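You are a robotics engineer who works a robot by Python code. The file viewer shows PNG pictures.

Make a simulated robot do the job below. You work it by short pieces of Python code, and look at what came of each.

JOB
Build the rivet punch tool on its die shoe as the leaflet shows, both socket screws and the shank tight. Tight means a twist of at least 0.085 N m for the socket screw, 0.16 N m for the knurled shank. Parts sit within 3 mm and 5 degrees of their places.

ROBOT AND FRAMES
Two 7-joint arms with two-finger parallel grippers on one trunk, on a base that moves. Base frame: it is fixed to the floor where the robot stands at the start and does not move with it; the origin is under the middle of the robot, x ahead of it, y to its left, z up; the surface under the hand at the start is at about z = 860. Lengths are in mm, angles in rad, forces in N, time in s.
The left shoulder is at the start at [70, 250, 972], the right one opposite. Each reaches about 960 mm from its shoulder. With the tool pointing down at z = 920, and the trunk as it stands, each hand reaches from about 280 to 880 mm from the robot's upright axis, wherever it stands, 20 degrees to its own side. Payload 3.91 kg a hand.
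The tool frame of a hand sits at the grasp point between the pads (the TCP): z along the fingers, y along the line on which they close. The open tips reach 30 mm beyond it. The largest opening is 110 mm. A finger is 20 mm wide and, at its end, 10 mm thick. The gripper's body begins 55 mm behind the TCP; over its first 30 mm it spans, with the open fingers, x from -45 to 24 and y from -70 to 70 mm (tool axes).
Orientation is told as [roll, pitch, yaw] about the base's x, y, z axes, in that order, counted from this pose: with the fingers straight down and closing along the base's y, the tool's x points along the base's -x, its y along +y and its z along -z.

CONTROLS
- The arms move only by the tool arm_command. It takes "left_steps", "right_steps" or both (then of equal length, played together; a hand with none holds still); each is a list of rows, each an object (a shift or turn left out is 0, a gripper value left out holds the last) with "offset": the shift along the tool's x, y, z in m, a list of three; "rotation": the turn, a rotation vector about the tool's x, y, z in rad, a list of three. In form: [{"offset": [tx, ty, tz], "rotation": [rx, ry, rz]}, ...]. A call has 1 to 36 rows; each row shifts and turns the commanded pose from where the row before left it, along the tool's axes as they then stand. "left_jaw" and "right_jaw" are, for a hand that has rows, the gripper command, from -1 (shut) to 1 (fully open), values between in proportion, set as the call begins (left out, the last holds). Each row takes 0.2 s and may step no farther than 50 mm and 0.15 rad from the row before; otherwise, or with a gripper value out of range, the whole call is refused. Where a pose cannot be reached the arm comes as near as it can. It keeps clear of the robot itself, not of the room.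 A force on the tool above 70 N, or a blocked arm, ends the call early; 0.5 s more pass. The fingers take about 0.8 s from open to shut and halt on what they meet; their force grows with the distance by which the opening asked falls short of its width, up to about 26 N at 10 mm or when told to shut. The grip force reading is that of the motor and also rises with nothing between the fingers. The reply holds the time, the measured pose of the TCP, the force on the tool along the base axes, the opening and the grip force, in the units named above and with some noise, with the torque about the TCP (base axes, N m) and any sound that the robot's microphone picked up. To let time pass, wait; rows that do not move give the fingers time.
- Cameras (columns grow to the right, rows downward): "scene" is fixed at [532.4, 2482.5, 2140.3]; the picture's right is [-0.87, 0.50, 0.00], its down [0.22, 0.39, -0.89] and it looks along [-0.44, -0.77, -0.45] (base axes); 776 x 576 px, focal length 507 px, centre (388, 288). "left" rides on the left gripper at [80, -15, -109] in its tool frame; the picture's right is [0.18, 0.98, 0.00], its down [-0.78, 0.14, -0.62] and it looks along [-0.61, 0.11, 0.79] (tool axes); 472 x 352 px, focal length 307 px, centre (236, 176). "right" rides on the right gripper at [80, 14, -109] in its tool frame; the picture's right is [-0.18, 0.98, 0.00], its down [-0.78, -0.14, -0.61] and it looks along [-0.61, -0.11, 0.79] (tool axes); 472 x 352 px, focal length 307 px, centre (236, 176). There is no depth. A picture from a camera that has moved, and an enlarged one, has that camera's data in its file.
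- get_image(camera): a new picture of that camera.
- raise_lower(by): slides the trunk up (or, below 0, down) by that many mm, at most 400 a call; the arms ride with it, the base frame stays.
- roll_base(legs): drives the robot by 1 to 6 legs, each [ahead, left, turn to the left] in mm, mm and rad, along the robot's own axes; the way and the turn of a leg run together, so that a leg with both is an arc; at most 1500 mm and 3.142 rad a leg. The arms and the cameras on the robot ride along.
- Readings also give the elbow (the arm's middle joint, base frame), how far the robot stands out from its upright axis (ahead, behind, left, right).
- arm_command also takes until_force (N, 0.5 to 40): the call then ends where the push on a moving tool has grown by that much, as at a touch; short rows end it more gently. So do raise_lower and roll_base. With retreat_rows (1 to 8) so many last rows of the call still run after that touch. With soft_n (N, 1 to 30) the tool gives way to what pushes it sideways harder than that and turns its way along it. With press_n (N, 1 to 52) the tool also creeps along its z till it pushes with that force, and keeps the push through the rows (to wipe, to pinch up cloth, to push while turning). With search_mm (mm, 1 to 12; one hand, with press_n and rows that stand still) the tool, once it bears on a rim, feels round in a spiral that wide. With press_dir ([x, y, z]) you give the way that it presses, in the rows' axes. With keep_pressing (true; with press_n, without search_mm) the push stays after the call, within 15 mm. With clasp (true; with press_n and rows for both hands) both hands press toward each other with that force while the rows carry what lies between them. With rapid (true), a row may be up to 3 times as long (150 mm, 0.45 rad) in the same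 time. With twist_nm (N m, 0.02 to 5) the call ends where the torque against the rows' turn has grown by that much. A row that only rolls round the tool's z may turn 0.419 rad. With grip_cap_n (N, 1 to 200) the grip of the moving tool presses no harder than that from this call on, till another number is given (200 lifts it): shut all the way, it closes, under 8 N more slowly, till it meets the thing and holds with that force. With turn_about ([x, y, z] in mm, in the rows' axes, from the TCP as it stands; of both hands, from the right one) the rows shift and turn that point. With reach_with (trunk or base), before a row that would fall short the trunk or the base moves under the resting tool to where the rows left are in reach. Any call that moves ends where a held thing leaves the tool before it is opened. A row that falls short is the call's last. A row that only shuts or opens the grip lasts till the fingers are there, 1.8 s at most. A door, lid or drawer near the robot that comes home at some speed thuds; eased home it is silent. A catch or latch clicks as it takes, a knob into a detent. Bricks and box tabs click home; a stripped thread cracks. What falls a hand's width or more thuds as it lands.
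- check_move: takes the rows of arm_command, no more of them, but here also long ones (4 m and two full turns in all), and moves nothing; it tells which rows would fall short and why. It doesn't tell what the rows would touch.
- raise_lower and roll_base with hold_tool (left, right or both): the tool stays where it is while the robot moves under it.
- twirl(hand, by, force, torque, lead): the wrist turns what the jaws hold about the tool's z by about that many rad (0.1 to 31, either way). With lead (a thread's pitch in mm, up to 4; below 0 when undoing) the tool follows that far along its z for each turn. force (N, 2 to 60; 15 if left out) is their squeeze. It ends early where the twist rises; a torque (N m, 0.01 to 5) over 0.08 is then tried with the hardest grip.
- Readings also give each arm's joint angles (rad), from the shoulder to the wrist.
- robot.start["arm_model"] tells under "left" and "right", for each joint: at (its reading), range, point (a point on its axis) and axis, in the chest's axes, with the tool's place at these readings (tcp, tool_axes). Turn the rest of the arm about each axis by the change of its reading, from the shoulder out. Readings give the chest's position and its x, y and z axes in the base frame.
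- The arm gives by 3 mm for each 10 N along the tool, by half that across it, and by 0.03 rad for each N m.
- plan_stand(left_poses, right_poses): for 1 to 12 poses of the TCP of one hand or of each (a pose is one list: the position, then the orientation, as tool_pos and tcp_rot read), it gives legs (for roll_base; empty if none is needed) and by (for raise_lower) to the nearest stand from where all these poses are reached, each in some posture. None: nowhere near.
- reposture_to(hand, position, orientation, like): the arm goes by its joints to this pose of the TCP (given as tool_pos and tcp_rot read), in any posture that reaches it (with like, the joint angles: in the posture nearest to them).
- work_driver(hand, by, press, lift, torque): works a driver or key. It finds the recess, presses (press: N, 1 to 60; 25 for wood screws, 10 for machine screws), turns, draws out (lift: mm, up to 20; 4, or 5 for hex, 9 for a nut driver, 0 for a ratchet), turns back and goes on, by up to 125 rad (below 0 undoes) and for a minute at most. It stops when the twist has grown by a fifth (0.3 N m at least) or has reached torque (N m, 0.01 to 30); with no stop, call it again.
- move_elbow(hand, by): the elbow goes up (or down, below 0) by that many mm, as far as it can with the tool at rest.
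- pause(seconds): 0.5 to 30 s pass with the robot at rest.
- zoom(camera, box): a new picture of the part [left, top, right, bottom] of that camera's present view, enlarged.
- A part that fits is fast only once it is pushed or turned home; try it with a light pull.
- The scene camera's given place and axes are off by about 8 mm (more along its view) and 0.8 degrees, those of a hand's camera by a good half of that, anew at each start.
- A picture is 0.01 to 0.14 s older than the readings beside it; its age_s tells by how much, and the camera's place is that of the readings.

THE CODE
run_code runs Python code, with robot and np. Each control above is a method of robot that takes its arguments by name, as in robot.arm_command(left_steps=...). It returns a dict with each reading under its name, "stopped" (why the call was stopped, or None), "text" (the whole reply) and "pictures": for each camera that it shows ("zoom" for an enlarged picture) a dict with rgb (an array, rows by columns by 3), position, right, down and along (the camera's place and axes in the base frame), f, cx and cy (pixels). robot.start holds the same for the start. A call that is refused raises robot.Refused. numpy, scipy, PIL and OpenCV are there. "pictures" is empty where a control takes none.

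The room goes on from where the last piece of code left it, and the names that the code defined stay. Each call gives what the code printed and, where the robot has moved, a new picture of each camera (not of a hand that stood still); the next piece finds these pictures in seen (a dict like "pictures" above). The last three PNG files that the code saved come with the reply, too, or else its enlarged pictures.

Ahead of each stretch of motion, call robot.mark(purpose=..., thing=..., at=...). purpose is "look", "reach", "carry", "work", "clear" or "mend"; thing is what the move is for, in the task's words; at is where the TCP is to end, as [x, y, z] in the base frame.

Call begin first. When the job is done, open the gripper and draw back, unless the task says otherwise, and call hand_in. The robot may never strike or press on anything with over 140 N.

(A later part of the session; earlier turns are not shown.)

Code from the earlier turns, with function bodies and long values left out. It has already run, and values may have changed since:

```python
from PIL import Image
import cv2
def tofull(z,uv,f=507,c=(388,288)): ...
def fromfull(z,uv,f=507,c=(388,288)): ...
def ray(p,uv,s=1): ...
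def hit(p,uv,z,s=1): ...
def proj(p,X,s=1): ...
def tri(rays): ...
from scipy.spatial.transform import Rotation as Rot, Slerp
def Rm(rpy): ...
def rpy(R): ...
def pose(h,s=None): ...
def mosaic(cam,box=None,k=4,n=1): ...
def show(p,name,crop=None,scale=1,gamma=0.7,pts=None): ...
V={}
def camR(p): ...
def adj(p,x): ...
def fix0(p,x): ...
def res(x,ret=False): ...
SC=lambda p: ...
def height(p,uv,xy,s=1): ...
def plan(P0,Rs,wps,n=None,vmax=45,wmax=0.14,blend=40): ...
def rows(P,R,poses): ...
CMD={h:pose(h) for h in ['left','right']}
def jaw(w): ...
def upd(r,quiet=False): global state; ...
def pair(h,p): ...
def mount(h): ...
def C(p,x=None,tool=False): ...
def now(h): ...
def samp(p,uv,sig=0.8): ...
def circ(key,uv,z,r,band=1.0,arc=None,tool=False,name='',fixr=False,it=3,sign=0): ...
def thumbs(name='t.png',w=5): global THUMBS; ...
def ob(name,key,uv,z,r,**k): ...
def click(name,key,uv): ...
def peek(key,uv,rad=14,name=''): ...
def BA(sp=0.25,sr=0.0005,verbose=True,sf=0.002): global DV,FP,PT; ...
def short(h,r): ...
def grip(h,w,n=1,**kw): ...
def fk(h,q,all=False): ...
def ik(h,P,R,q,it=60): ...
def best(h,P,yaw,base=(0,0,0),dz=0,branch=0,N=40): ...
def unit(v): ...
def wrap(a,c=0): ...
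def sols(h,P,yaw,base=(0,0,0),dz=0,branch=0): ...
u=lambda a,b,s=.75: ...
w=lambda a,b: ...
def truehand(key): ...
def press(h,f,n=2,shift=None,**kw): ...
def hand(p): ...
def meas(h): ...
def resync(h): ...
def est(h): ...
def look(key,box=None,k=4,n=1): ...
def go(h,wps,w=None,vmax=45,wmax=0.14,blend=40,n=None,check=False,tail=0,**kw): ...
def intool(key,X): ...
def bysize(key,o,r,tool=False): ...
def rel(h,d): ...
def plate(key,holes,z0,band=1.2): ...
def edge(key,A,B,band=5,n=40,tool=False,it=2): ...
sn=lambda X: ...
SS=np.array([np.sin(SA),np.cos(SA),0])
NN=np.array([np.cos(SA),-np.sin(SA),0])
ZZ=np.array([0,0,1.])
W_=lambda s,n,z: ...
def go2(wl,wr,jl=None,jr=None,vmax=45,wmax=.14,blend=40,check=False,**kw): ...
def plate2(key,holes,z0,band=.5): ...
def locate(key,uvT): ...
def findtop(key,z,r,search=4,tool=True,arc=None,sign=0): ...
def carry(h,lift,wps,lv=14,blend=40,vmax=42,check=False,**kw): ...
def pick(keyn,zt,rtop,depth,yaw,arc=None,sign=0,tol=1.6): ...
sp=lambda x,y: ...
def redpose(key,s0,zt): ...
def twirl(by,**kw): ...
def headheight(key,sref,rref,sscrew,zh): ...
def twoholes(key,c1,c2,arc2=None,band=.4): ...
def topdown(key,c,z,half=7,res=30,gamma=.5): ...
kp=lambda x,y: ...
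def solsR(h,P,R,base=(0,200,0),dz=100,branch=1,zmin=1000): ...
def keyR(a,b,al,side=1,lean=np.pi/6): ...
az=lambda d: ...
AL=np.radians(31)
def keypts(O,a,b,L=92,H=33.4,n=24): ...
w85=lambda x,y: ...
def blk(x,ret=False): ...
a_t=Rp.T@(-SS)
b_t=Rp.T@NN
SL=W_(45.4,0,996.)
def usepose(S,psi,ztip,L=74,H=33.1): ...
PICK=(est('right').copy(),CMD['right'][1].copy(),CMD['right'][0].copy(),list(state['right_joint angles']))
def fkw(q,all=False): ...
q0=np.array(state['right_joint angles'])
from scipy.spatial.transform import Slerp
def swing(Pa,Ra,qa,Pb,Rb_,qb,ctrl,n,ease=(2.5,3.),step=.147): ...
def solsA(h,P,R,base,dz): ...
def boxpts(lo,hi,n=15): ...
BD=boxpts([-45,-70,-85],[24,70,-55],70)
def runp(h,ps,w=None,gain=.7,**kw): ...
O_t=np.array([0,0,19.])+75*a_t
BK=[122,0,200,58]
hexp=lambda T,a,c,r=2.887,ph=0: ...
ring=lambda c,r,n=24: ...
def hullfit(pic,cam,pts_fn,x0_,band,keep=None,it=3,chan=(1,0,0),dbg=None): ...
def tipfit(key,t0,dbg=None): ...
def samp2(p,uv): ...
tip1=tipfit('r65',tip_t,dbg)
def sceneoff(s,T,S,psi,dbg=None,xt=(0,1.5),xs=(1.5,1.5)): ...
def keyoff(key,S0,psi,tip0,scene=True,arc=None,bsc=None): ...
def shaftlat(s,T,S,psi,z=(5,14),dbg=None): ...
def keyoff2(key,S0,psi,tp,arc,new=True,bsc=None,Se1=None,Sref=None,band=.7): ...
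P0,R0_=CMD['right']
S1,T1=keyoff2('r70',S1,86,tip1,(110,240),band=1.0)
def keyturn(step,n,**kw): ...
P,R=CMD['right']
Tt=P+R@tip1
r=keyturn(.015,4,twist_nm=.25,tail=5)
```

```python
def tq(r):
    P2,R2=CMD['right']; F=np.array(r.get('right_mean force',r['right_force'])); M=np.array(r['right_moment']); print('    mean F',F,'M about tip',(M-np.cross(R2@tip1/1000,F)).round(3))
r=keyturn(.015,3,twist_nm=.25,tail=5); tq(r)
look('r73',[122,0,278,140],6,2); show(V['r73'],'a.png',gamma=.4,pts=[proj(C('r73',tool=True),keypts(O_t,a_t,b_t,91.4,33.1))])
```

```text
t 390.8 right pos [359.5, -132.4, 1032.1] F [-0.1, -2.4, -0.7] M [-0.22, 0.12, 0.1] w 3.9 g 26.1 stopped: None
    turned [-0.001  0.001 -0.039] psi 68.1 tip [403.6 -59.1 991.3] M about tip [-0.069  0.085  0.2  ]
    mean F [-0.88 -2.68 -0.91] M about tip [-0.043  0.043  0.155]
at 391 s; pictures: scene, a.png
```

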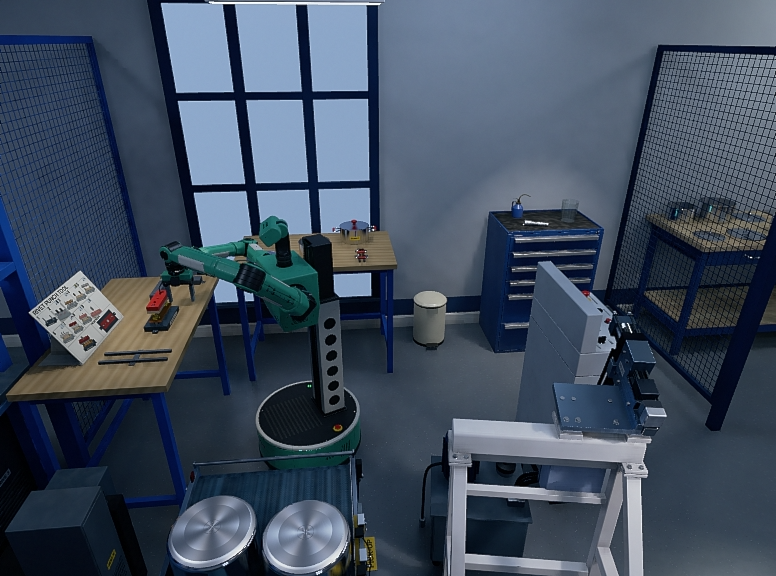

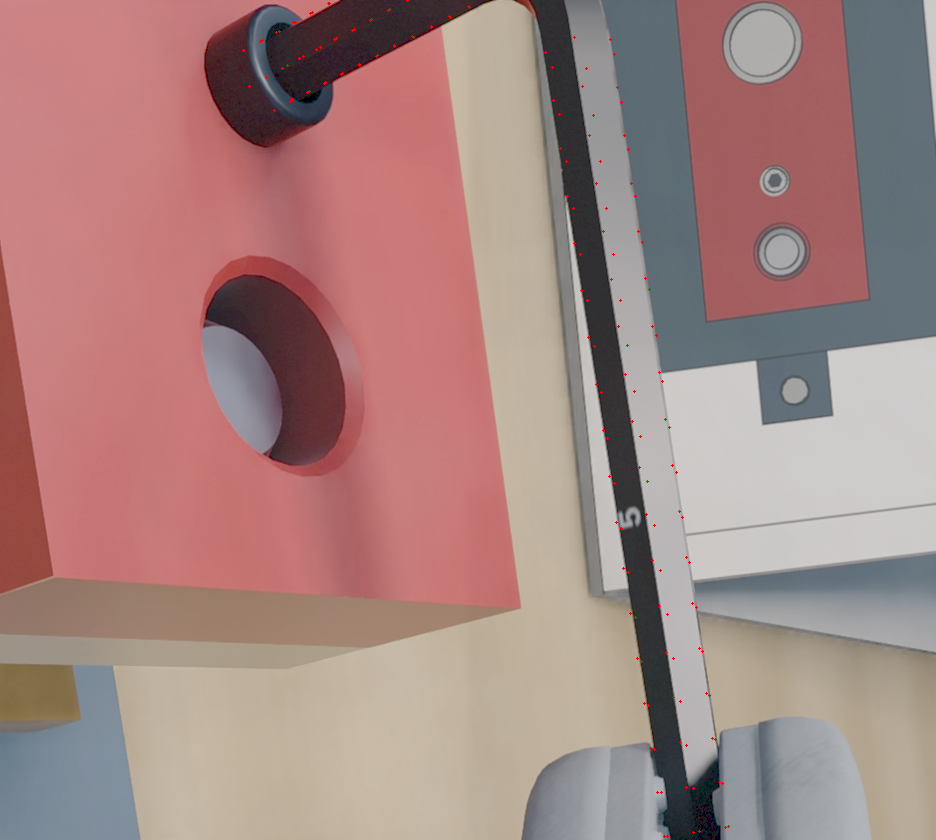

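```python
def tippose(T,R): return np.array(T,float)-R@tip1,R
P0,R0_=CMD['right']; T0=P0+R0_@tip1
SL2=SL+[-1.4,-1.6,-.9]; R1=keyR(az(96),-ZZ,AL); Rz=lambda a:Rot.from_euler('z',a).as_matrix()
ps=[tippose(T0,Rz(.035)@R0_),tippose(T0+[0,0,1.5],Rz(.06)@R0_),tippose(T0+[0,0,5],Rz(.07)@R0_),tippose(T0+[0,0,10],Rz(.08)@R0_)]
Ta=T0+[0,0,10]; Tb=SL2+[0,0,9]; sl=Slerp([0,1],Rot.from_matrix([ps[-1][1],R1]))
for t in (.08,.2,.35,.5,.65,.8,.92,1):
    X=(1-t)**3*Ta+3*t*(1-t)**2*(Ta+[0,0,14])+3*t*t*(1-t)*(Tb+[0,0,10])+t**3*Tb; ps.append(tippose(X,sl(3*t*t-2*t**3).as_matrix()))
t=robot.check_move(right_steps=rows(P0,R0_,ps))['text']; assert 'every row' in t,t
robot.mark(purpose='carry',thing='hex key into the left socket screw',at=(ps[-1][0]-[0,0,12.5]).round(1).tolist())
r=runp('right',ps)
look('r74',BK,6,4); dbg=[]; tip2=tipfit('r74',tip1,dbg); print(tip2,tip1)
BSL=[143,288,165,308]; V['sr74']=mosaic('scene',BSL,6,6)
show(V['r74'],'a.png',scale=2.3,gamma=.4,pts=[dbg[0],proj(C('r74'),ring(SL2,3.2))]); show(V['sr74'],'b.png',scale=7,gamma=.6)
```

```text
t 393.7 right pos [433.8, -61.9, 1045.7] F [0.8, 0.0, -0.3] M [-0.02, 0.01, 0.0] w 3.9 g 25.9 stopped: None
    meas [ 433.78  -61.53 1046.06] est [ 434.34  -61.47 1045.81] rot err [ 0.005 -0.002 -0.003] q [-0.798, 1.794, 0.836, 1.906, -0.965, 0.461, -1.784]
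tipfit [-0.082  0.243 -0.007 -0.053] 0.212 157
[ 55.744 -28.275  71.902] [ 55.768 -28.525  71.847]
at 394 s; pictures: scene, right, a.png, b.png
```

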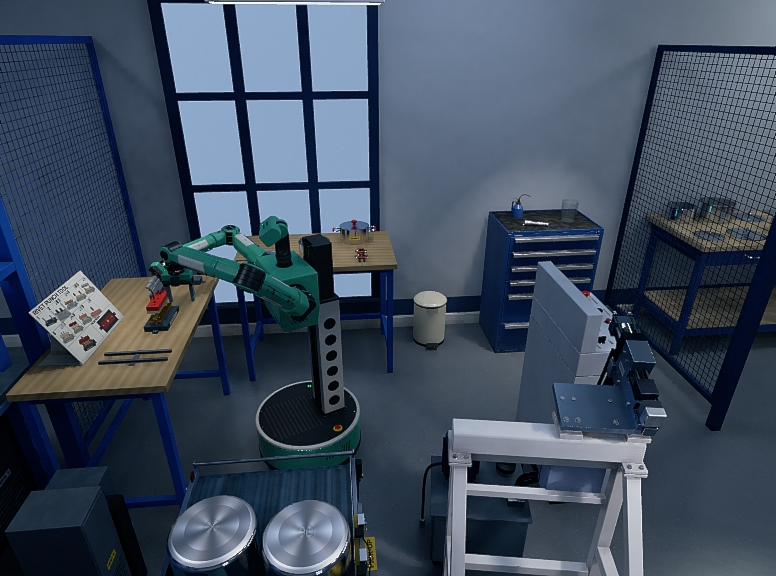

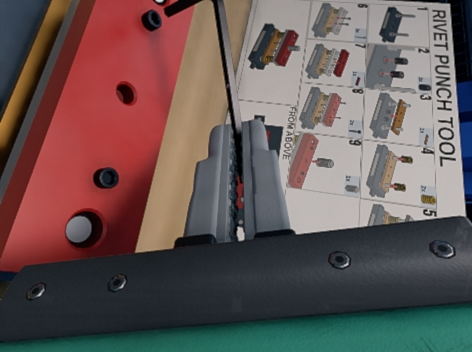

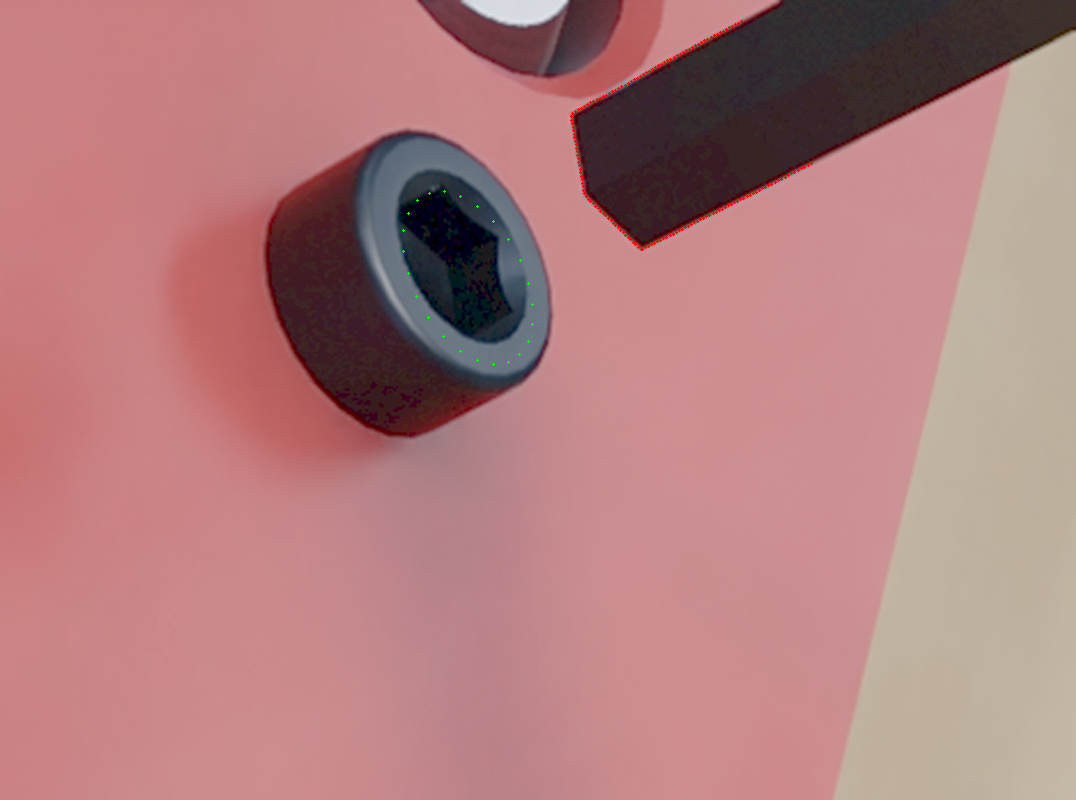

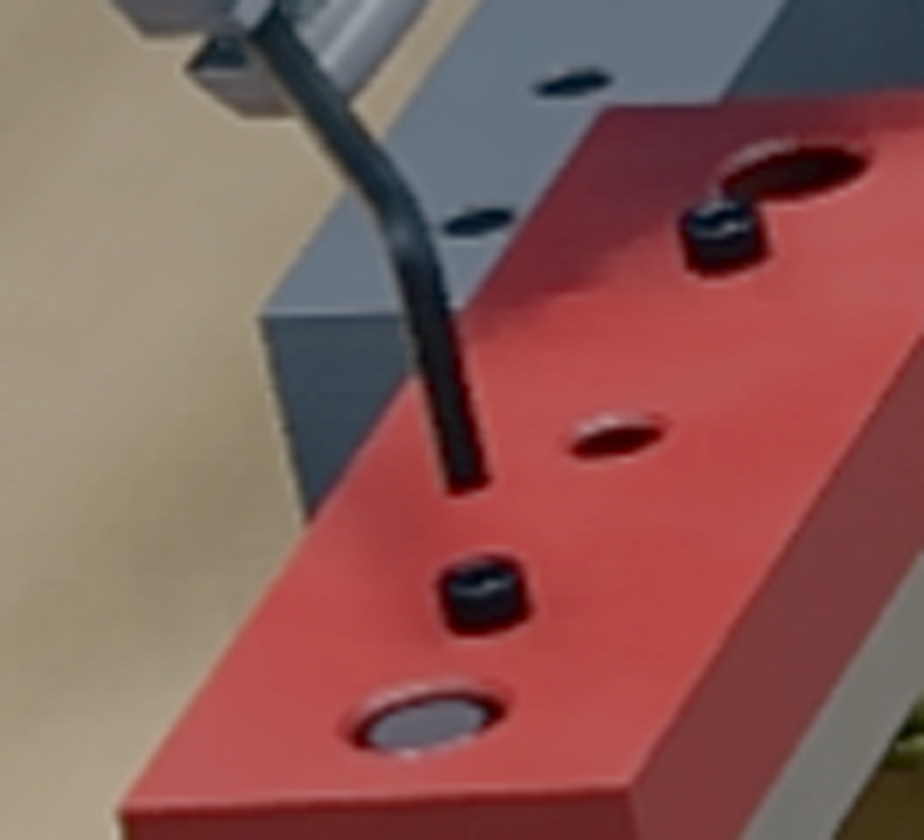

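```python
tip1=tip2
o2=circ('r74',[463/2.3,257/2.3],SL2[2],3.2,band=.5,name='chamfer',sign=1)
P,R=hand(V['r74']); T=P+R@tip1; S=o2['c']; d2=[]
e1,e2,dd=sceneoff(V['sr74'],T,SL,96,d2,xt=(.5,1.5),xs=(2,.5))
rayS=unit(S-C('r74')['position'])
df=np.array([(SL-T)@e1+dd[0]-(S-T)@e1,(SL-T)@e2+dd[1]-(S-T)@e2]); J=np.array([rayS@e1,rayS@e2]); print('lambda',df/J)
S=S+rayS*(df@J/(J@J)); print('S',S,'S-T',S-T)
show(V['sr74'],'b.png',scale=7,gamma=.6,pts=d2)
look('r75',[68,150,146,208],6,4)
o3=circ('r75',[(108-68)*6,(178-150)*6],995.1,3.2,band=.9,name='right',sign=1,it=4); thumbs()
def phaseimg(key,c,psi):
    im=topdown(key,c,c[2]-.15,half=6,res=40).copy()
    for k in range(6):
        d=az(psi+60*k); a=np.array([240+d@NN*40*3.3,240-d@SS*40*3.3]); b=np.array([240+d@NN*40*4.2,240-d@SS*40*4.2]); cv2.line(im,tuple(a.astype(int).tolist()),tuple(b.astype(int).tolist()),(0,255,0),1)
    return im
Image.fromarray(np.hstack([phaseimg('r74',o2['c'],95),phaseimg('r75',o3['c'],72)])).save('a.png')
```

```text
r74 chamfer c [440.69   25.256 995.1  ] r 3.20 mad 0.012
scene tip (array([ 0.26 ,  1.837, -0.366]), np.float64(0.051), 28) screw (array([ 1.52 ,  0.911, -0.31 ]), np.float64(0.101), 32)
lambda [0.553 0.61 ]
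S [441.046  25.514 994.707] S-T [  0.961   0.93  -10.628]
r75 right c [402.819 -58.58  995.1  ] r 3.25 mad 0.145
at 394 s; pictures: b.png, t.png, a.png
```

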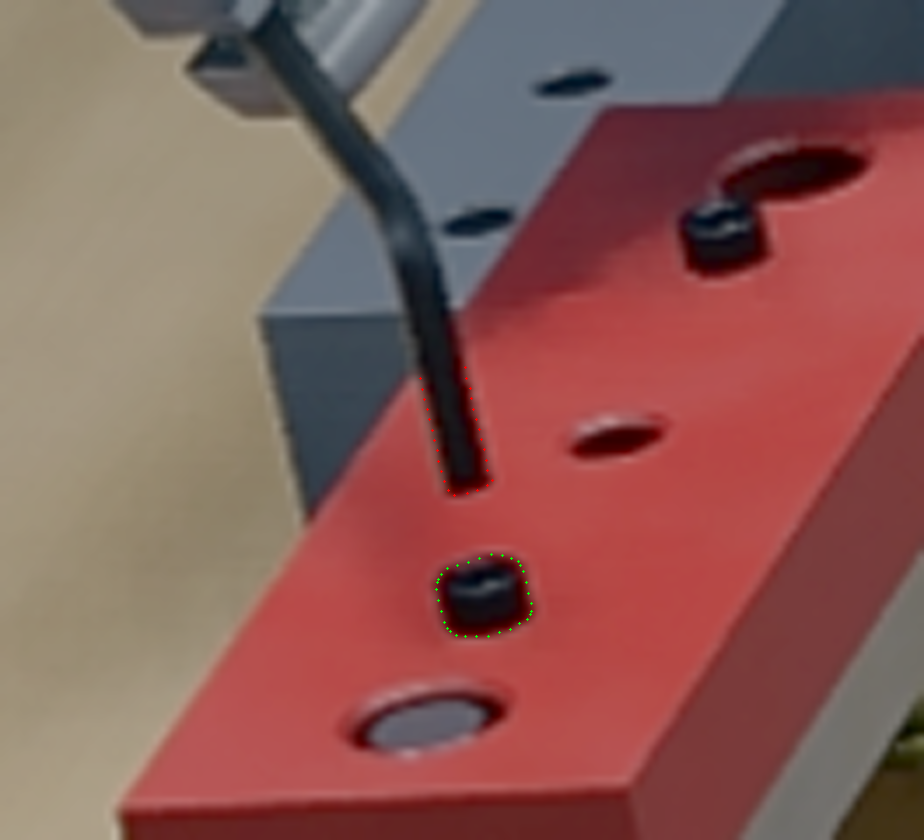

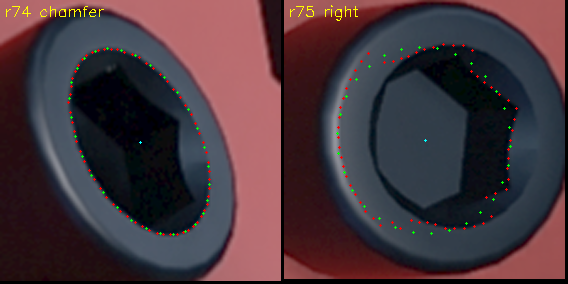

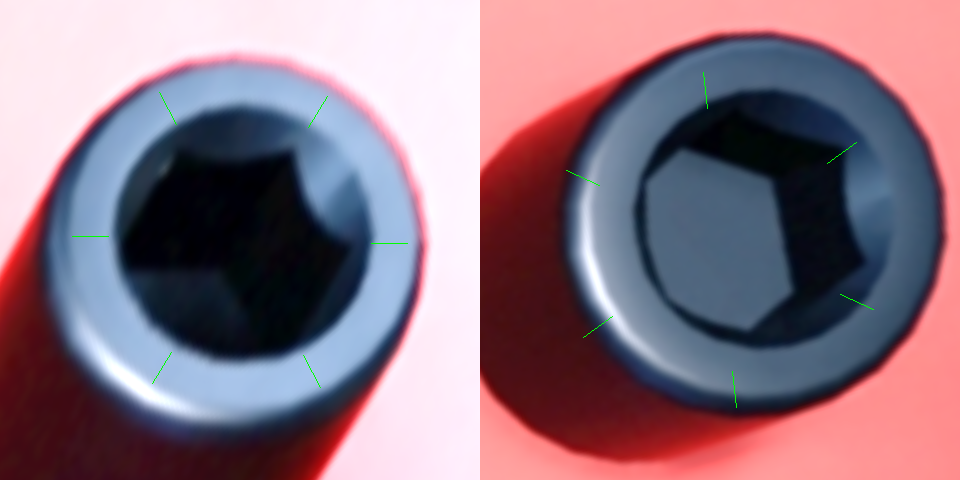

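```python
P0,R0_=CMD['right']; D=S-T; SLe1=SL@e1+1.52
ps=[(P0+[D[0]*f,D[1]*f,-z],R0_) for f,z in ((.6,3),(1,6.5),(1,8.8),(1,10),(1,10.9),(1,11.7),(1,12.5),(1,13.3),(1,14))]
r=runp('right',ps,gain=.25,until_force=2.)
S1,T1=keyoff2('r76',S,96,tip1,(110,240),band=1.0,bsc=BSL,Se1=SLe1,Sref=SL); thumbs()
```

```text
t 395.6 right pos [437.3, -61.9, 1034.7] F [-0.7, 0.1, 0.6] M [0.11, 0.03, 0.03] w 3.9 g 26.5 stopped: stopped in row 7 (right hand): the force on the tool changed by as much as was asked; the commanded pose now lies on the row's line, as far along as the tool got
    ["stopped in row 7 (right hand): the force on the tool changed by as much as was asked; the commanded pose now lies on the row's line, as far along as the tool got"]
    meas [ 436.43  -60.47 1034.99] est [ 436.43  -60.47 1034.99] rot err [0. 0. 0.] q [-0.824, 1.798, 0.834, 1.904, -0.948, 0.435, -1.812]
r76 chamfer c [441.229  25.102 994.707] r 3.21 mad 0.003
shaft (array([-0.498, -0.261]), np.float64(0.043), 12)
hand: S-T [-0.82 -0.64 -0.13] | scene dx -1.27
at 396 s; pictures: scene, right, a.png, t.png
```

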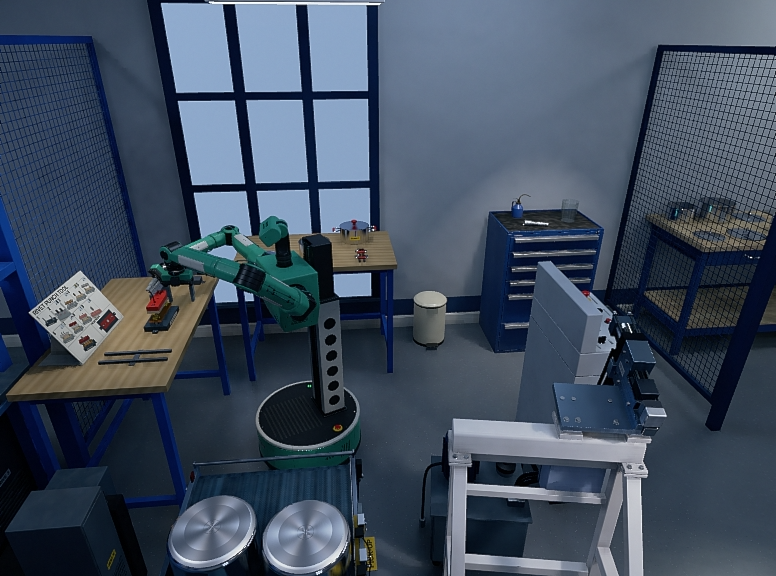

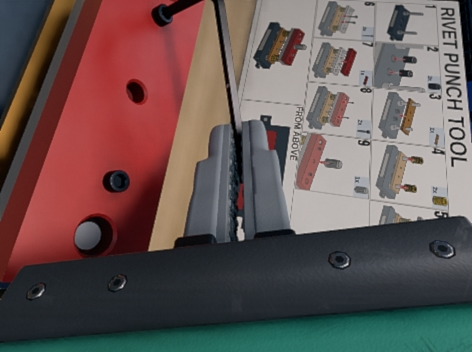

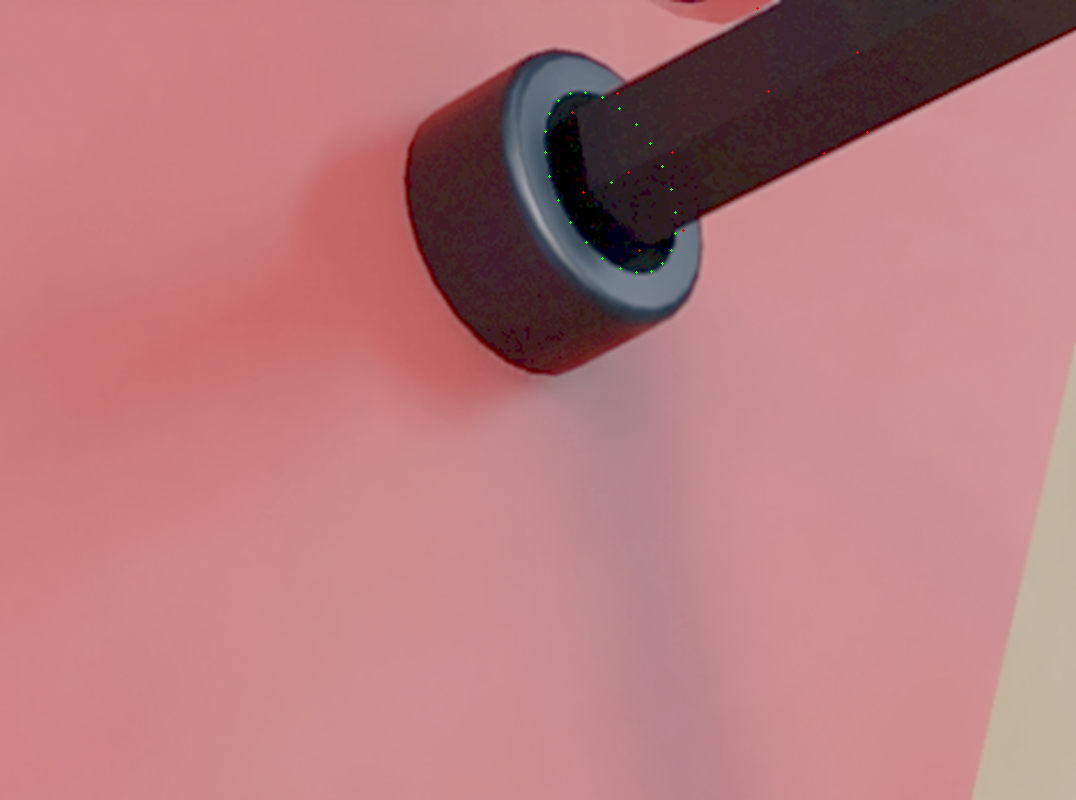

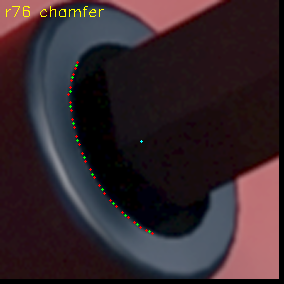

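```python
P0,R0_=CMD['right']
r=runp('right',[(P0+d,R0_) for d in ([-.4,-.3,-.2],[-.7,-.5,-.5],[-.9,-.65,-.9],[-1.0,-.75,-1.3])],gain=.25)
S1,T1=keyoff2('r77',S1,96,tip1,(110,240),band=1.0,bsc=BSL,Se1=SLe1,Sref=SL); thumbs()
```

```text
t 396.5 right pos [436.8, -61.7, 1034.3] F [0.3, 0.4, 2.1] M [0.22, 0.0, -0.04] w 3.9 g 25.6 stopped: None
    meas [ 436.37  -60.87 1034.5 ] est [ 435.66  -61.13 1033.89] rot err [ 0.003 -0.005 -0.003] q [-0.822, 1.796, 0.833, 1.908, -0.951, 0.428, -1.808]
r77 chamfer c [440.836  25.302 994.707] r 3.21 mad 0.149
shaft (array([-0.679, -0.289]), np.float64(0.046), 12)
hand: S-T [-0.94  0.13  0.7 ] | scene dx -1.2
at 397 s; pictures: scene, a.png, t.png
```

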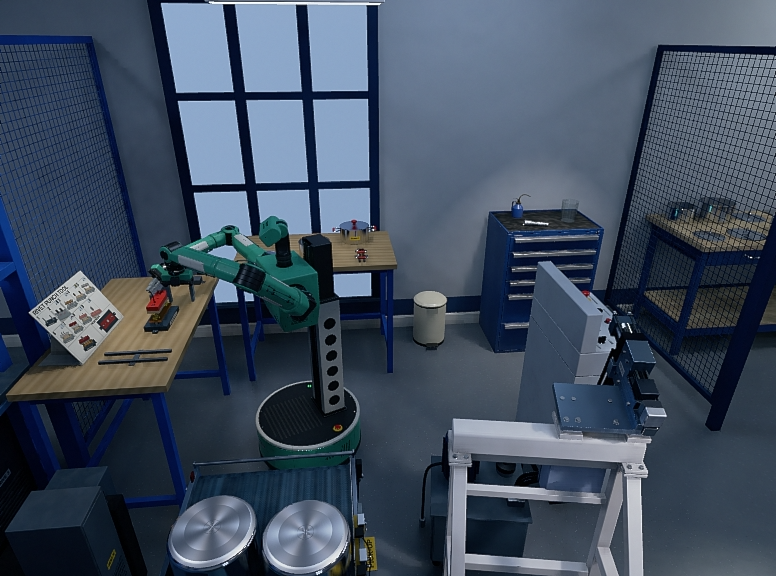

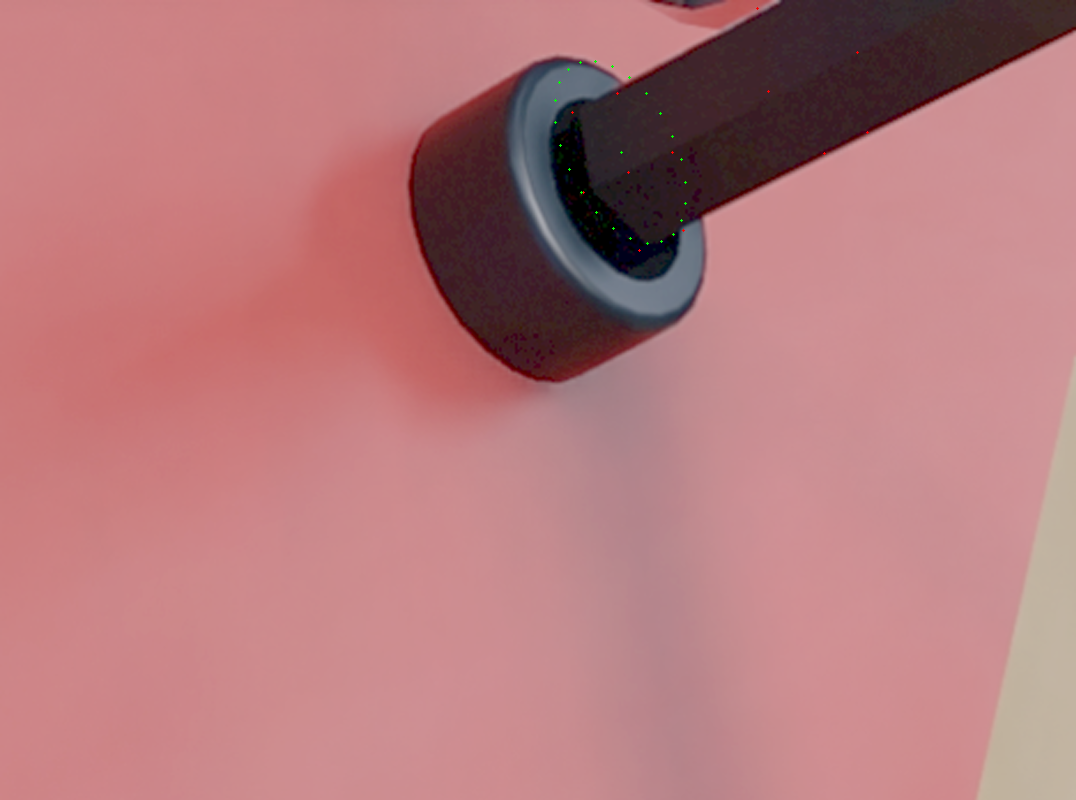

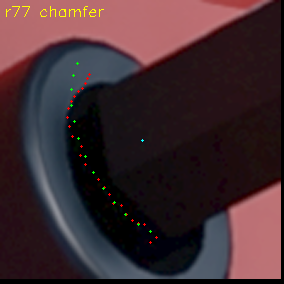

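```python
def findring(key,z,arc,r=3.21,c0=None,search=3):
    p=C(key); a0=np.arctan2(*(c0-p['position'])[1::-1]); an=a0+np.radians(np.arange(arc[0],arc[1],4)); D=np.stack([np.cos(an),np.sin(an),0*an],1)
    g=np.arange(-search,search+.01,.1); G=np.stack(np.meshgrid(g+c0[0],g+c0[1],[z]),-1).reshape(-1,3)
    d=(samp(V[key],proj(p,G[:,None]+D*(r+.25)))-samp(V[key],proj(p,G[:,None]+D*(r-.25))))[...,1:].sum(-1)
    return G[np.sqrt(d.clip(0)).mean(1).argmax()]
def keyoff3(key,S0,psi):
    look(key,BK,6,4); V['s'+key]=mosaic('scene',BSL,6,6)
    return keyoff2(key,findring(key,S0[2],(80,280),c0=S0),psi,tip1,(100,260),new=False,Se1=SLe1,Sref=SL,band=.4)
P0,R0_=CMD['right']
r=runp('right',[(P0+np.array([-1.0,-1.0,0])*f,R0_) for f in (.25,.5,.75,1)],gain=.25)
S1,T1=keyoff3('r78',S1,96); thumbs()
```

```text
t 397.4 right pos [436.9, -61.5, 1033.3] F [-0.1, 3.3, -1.5] M [0.02, -0.01, 0.0] w 3.9 g 26.3 stopped: None
    meas [ 436.78  -60.68 1033.37] est [ 435.19  -61.77 1033.76] rot err [-0.004  0.     0.002] q [-0.822, 1.794, 0.831, 1.906, -0.949, 0.438, -1.815]
r78 chamfer c [441.468  25.351 994.707] r 3.21 mad 0.012
shaft (array([-0.668, -0.308]), np.float64(0.045), 12)
hand: S-T [0.8  1.06 1.45] | scene dx -0.11
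at 397 s; pictures: scene, a.png, t.png
```

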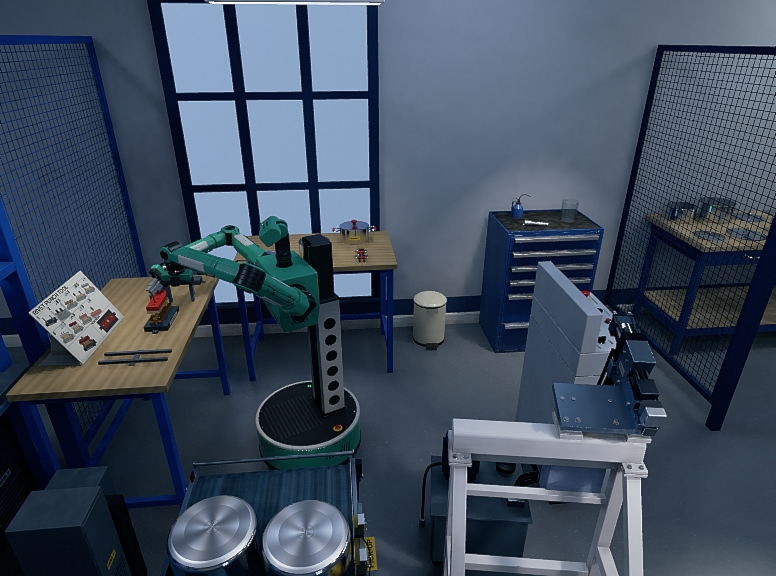

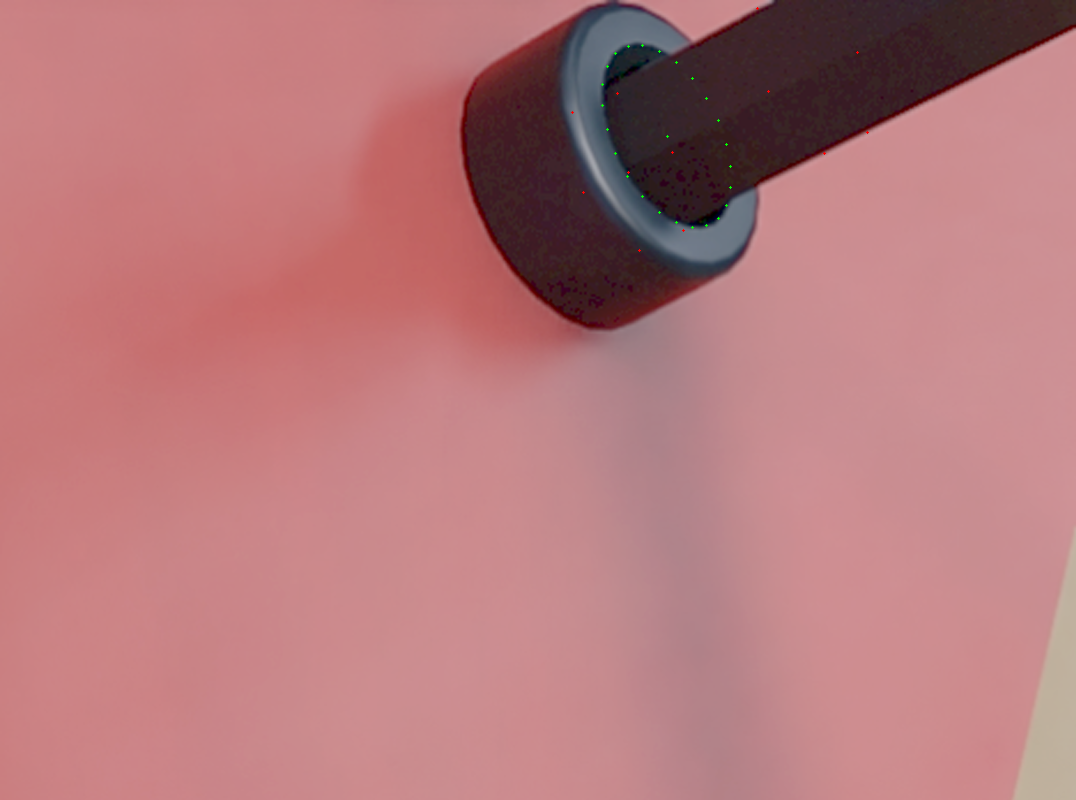

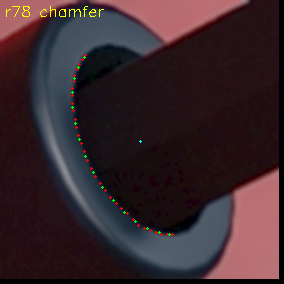

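```python
P0,R0_=CMD['right']
r=runp('right',[(P0+[.3,.5,-z],R0_) for z in (.6,1.2,1.7)],gain=.25,until_force=3.5)
S1,T1=keyoff3('r79',S1,96); thumbs()
```

```text
t 398.4 right pos [435.5, -61.0, 1032.7] F [0.6, 1.6, -1.0] M [0.05, 0.0, -0.06] w 3.9 g 25.7 stopped: None
    meas [ 435.29  -61.02 1032.63] est [ 435.44  -61.21 1032.2 ] rot err [-0.004 -0.002 -0.001] q [-0.82, 1.792, 0.827, 1.909, -0.955, 0.431, -1.808]
r79 chamfer c [440.712  24.938 994.707] r 3.21 mad 0.018
shaft (array([-0.071, -0.276]), np.float64(0.057), 12)
hand: S-T [-0.52  0.08  2.96] | scene dx -0.06
at 398 s; pictures: scene, a.png, t.png
```

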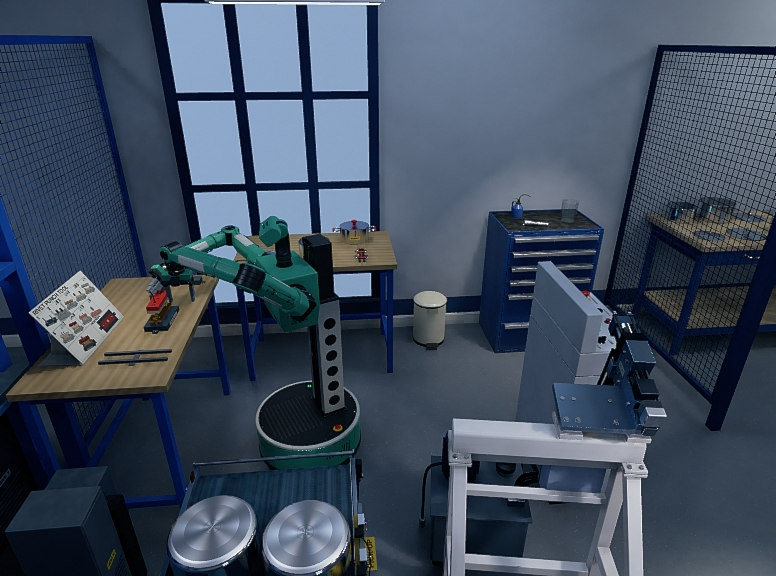

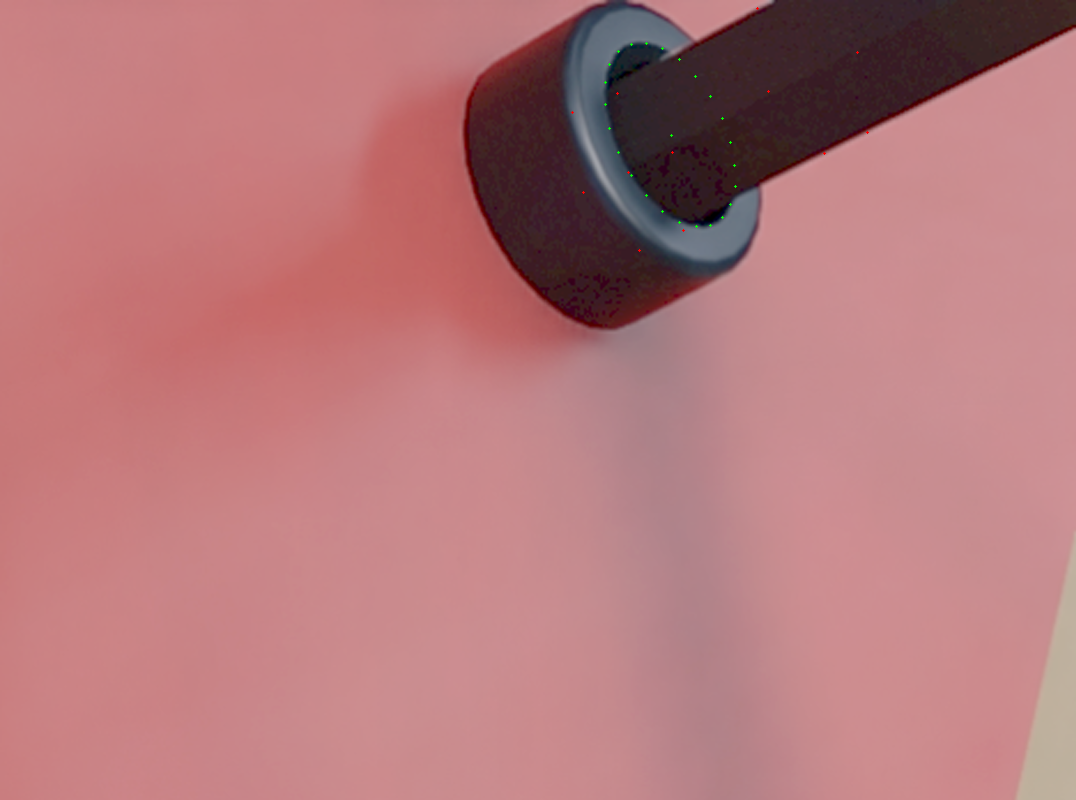

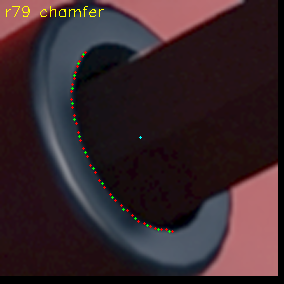

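```python
def keyturn(step,n,sink=0,**kw):
    P,R=CMD['right']; rv=R.T@np.array([0,0,-step]); dn=R.T@np.array([0,0,-sink/2000.])
    rw=[{'rotation':rv.tolist(),'offset':(dn*(i<2)).tolist()} for i in range(n)]+[{}]*kw.pop('tail',0)
    r=upd(robot.arm_command(right_steps=rw,turn_about=tip1.tolist(),**kw),True); short('right',r); resync('right')
    P2,R2=CMD['right']; a=R2@a_t; F=np.array(r['right_force']); M=np.array(r['right_moment'])
    print('    turned',Rot.from_matrix(R2@R.T).as_rotvec().round(3),'psi',np.degrees(np.arctan2(a[1],a[0])).round(1),'tip',(P2+R2@tip1).round(1),'M about tip',(M-np.cross(R2@tip1/1000,F)).round(3))
    return r
P,R=CMD['right']; Tt=P+R@tip1
robot.mark(purpose='work',thing='left socket screw',at=(Tt+Rot.from_euler('z',-.3).apply(P-Tt)).round(1).tolist())
r=keyturn(.022,13,sink=.8,twist_nm=.3,tail=5); tq(r)
look('r80',[122,0,278,140],6,2); show(V['r80'],'a.png',gamma=.4,pts=[proj(C('r80',tool=True),keypts(O_t,a_t,b_t,91.4,33.1))])
```

```text
t 402.1 right pos [412.2, -56.3, 1031.5] F [1.1, -1.7, 1.2] M [-0.06, -0.04, -0.02] w 3.9 g 25.4 stopped: None
    turned [-0.006 -0.009 -0.285] psi 79.6 tip [441.8  24.7 991.5] M about tip [-0.088  0.04   0.12 ]
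    mean F [ 1.31 -1.6   1.85] M about tip [-0.145  0.068  0.134]
at 402 s; pictures: scene, right, a.png
```

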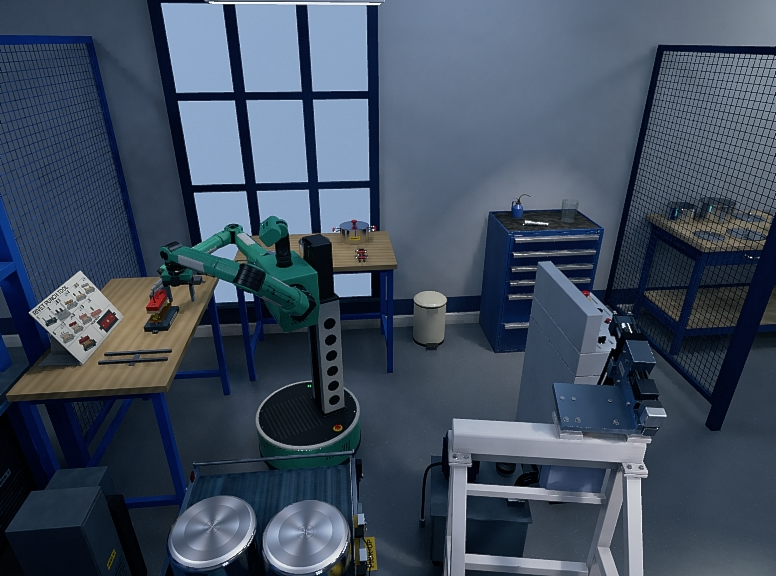

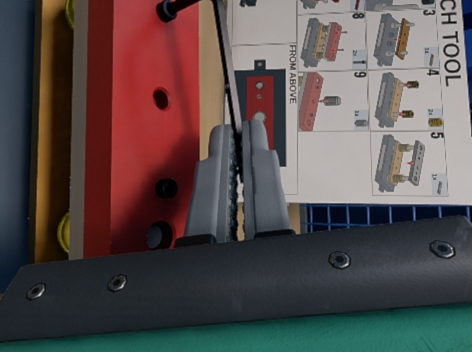

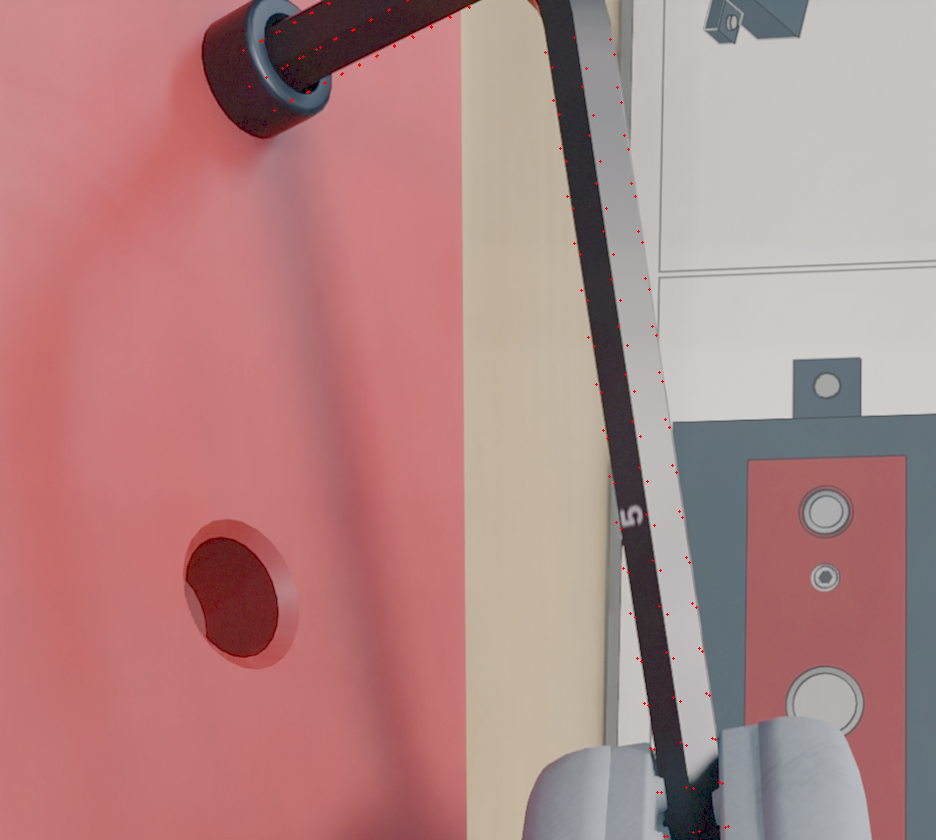

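```python
r=keyturn(.017,3,twist_nm=.25,tail=5); tq(r)
look('r81',[122,0,278,140],6,2); show(V['r81'],'a.png',gamma=.4,pts=[proj(C('r81',tool=True),keypts(O_t,a_t,b_t,91.4,33.1))])
```

```text
t 403.8 right pos [407.4, -55.0, 1031.1] F [2.3, -3.8, 3.5] M [0.0, -0.1, -0.02] w 3.9 g 25.9 stopped: None
    turned [ 0.    -0.002 -0.054] psi 76.5 tip [441.9  24.4 991.2] M about tip [-0.123  0.113  0.293]
    mean F [ 1.68 -3.51  3.54] M about tip [-0.138  0.09   0.234]
at 404 s; pictures: scene, right, a.png
```

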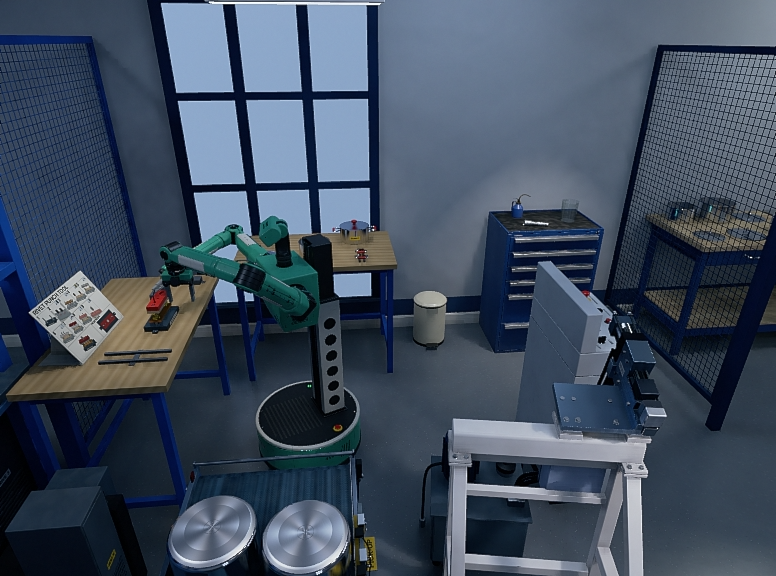

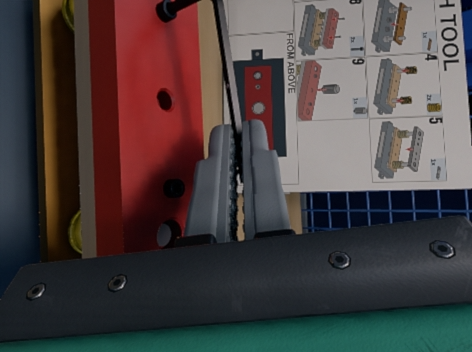

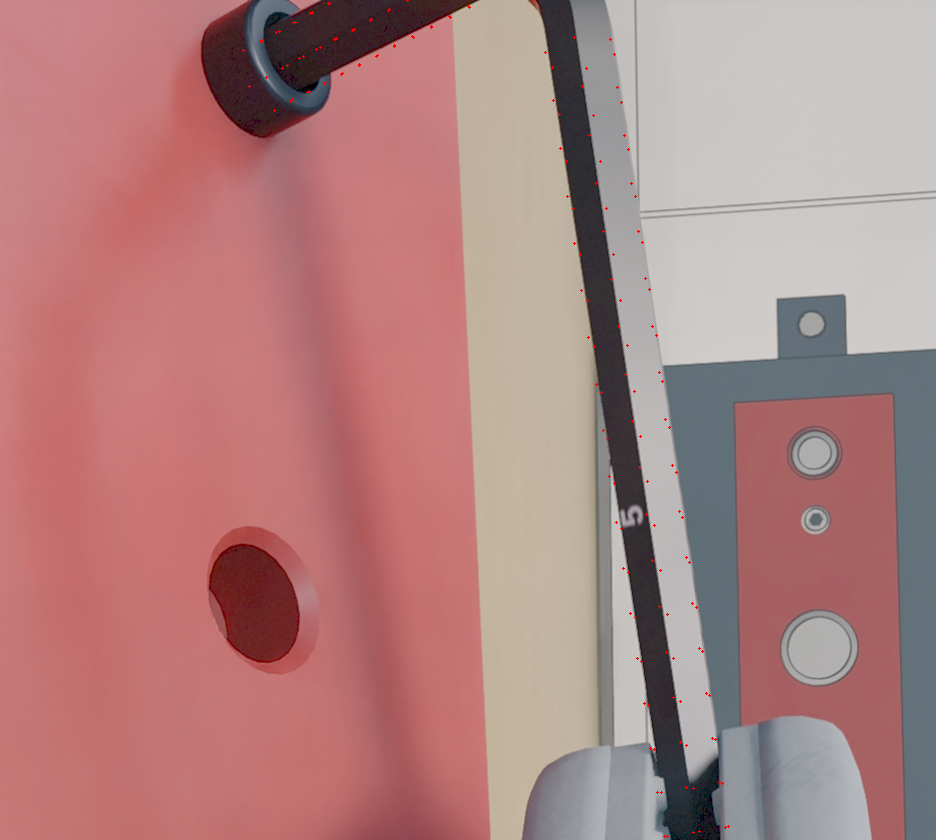

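```python
P0,R0_=CMD['right']; T0=P0+R0_@tip1
ps=[tippose(T0+[0,0,.5],Rz(.04)@R0_),tippose(T0+[0,0,2],Rz(.07)@R0_),tippose(T0+[0,0,6],Rz(.08)@R0_),tippose(T0+[0,0,13],Rz(.08)@R0_)]
Pk,Rk=PICK[2],PICK[1]
ps+=swing(ps[-1][0],ps[-1][1],[-0.24,1.52,0.39,1.97,-1.3,0.62,-1.56],Pk+[0,0,18],Rk,q0,[np.array([365,-130,1105.]),Pk+[0,0,180]],30,(2,1.5))
ps+=[(Pk+[0,0,9],Rk),(Pk+[0,0,5],Rk)]
for P,R in ps[::2]+ps[-1:]: print(P.round(),R[:,2].round(2),sn(P+R@tip1).round(),'body low',(P+BD@R.T)[:,2].min().round())
rw=rows(P0,R0_,ps); print(len(rw),max(np.linalg.norm(x['rotation']) for x in rw),robot.check_move(right_steps=rw)['text'])
```

```text
it 0 total turn 3.828724448853001 max step 0.13127055253210287
[ 411.  -56. 1032.] [ 0.83  0.36 -0.42] [ 44.   0. 992.] body low 982.0
[ 414.  -57. 1038.] [ 0.82  0.39 -0.42] [ 44.   0. 997.] body low 988.0
[ 411.  -61. 1048.] [ 0.81  0.39 -0.44] [  40.   -1. 1009.] body low 999.0
[ 399.  -78. 1058.] [ 0.76  0.35 -0.54] [  21.   -2. 1025.] body low 1018.0
[ 383.  -98. 1067.] [ 0.72  0.3  -0.63] [  -2.    0. 1037.] body low 1038.0
[ 365. -121. 1073.] [ 0.67  0.24 -0.7 ] [ -30.    5. 1044.] body low 1057.0
[ 346. -144. 1076.] [ 0.63  0.17 -0.76] [ -64.   11. 1048.] body low 1074.0
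[ 325. -169. 1077.] [ 0.59  0.1  -0.8 ] [-102.   17. 1047.] body low 1086.0
[ 304. -193. 1074.] [ 0.55  0.02 -0.84] [-145.   23. 1043.] body low 1093.0
[ 283. -217. 1069.] [ 0.51 -0.06 -0.86] [-191.   26. 1037.] body low 1092.0
[ 263. -241. 1061.] [ 0.48 -0.14 -0.87] [-240.   26. 1028.] body low 1082.0
[ 243. -262. 1049.] [ 0.44 -0.23 -0.87] [-288.   22. 1017.] body low 1068.0
[ 226. -282. 1034.] [ 0.4  -0.31 -0.86] [-335.   15. 1003.] body low 1049.0
[ 211. -298. 1016.] [ 0.36 -0.39 -0.85] [-377.    4.  988.] body low 1025.0
[ 199. -311.  993.] [ 0.31 -0.47 -0.82] [-413.  -11.  970.] body low 997.0
[ 191. -320.  967.] [ 0.26 -0.55 -0.79] [-441.  -28.  948.] body low 963.0
[ 187. -325.  937.] [ 0.21 -0.62 -0.76] [-460.  -46.  922.] body low 926.0
[ 187. -325.  917.] [ 0.19 -0.64 -0.74] [-463.  -52.  903.] body low 903.0
[ 187. -325.  913.] [ 0.19 -0.64 -0.74] [-463.  -52.  899.] body low 899.0
36 0.13126326130933869 every row is in reach
at 404 s; pictures: scene
```

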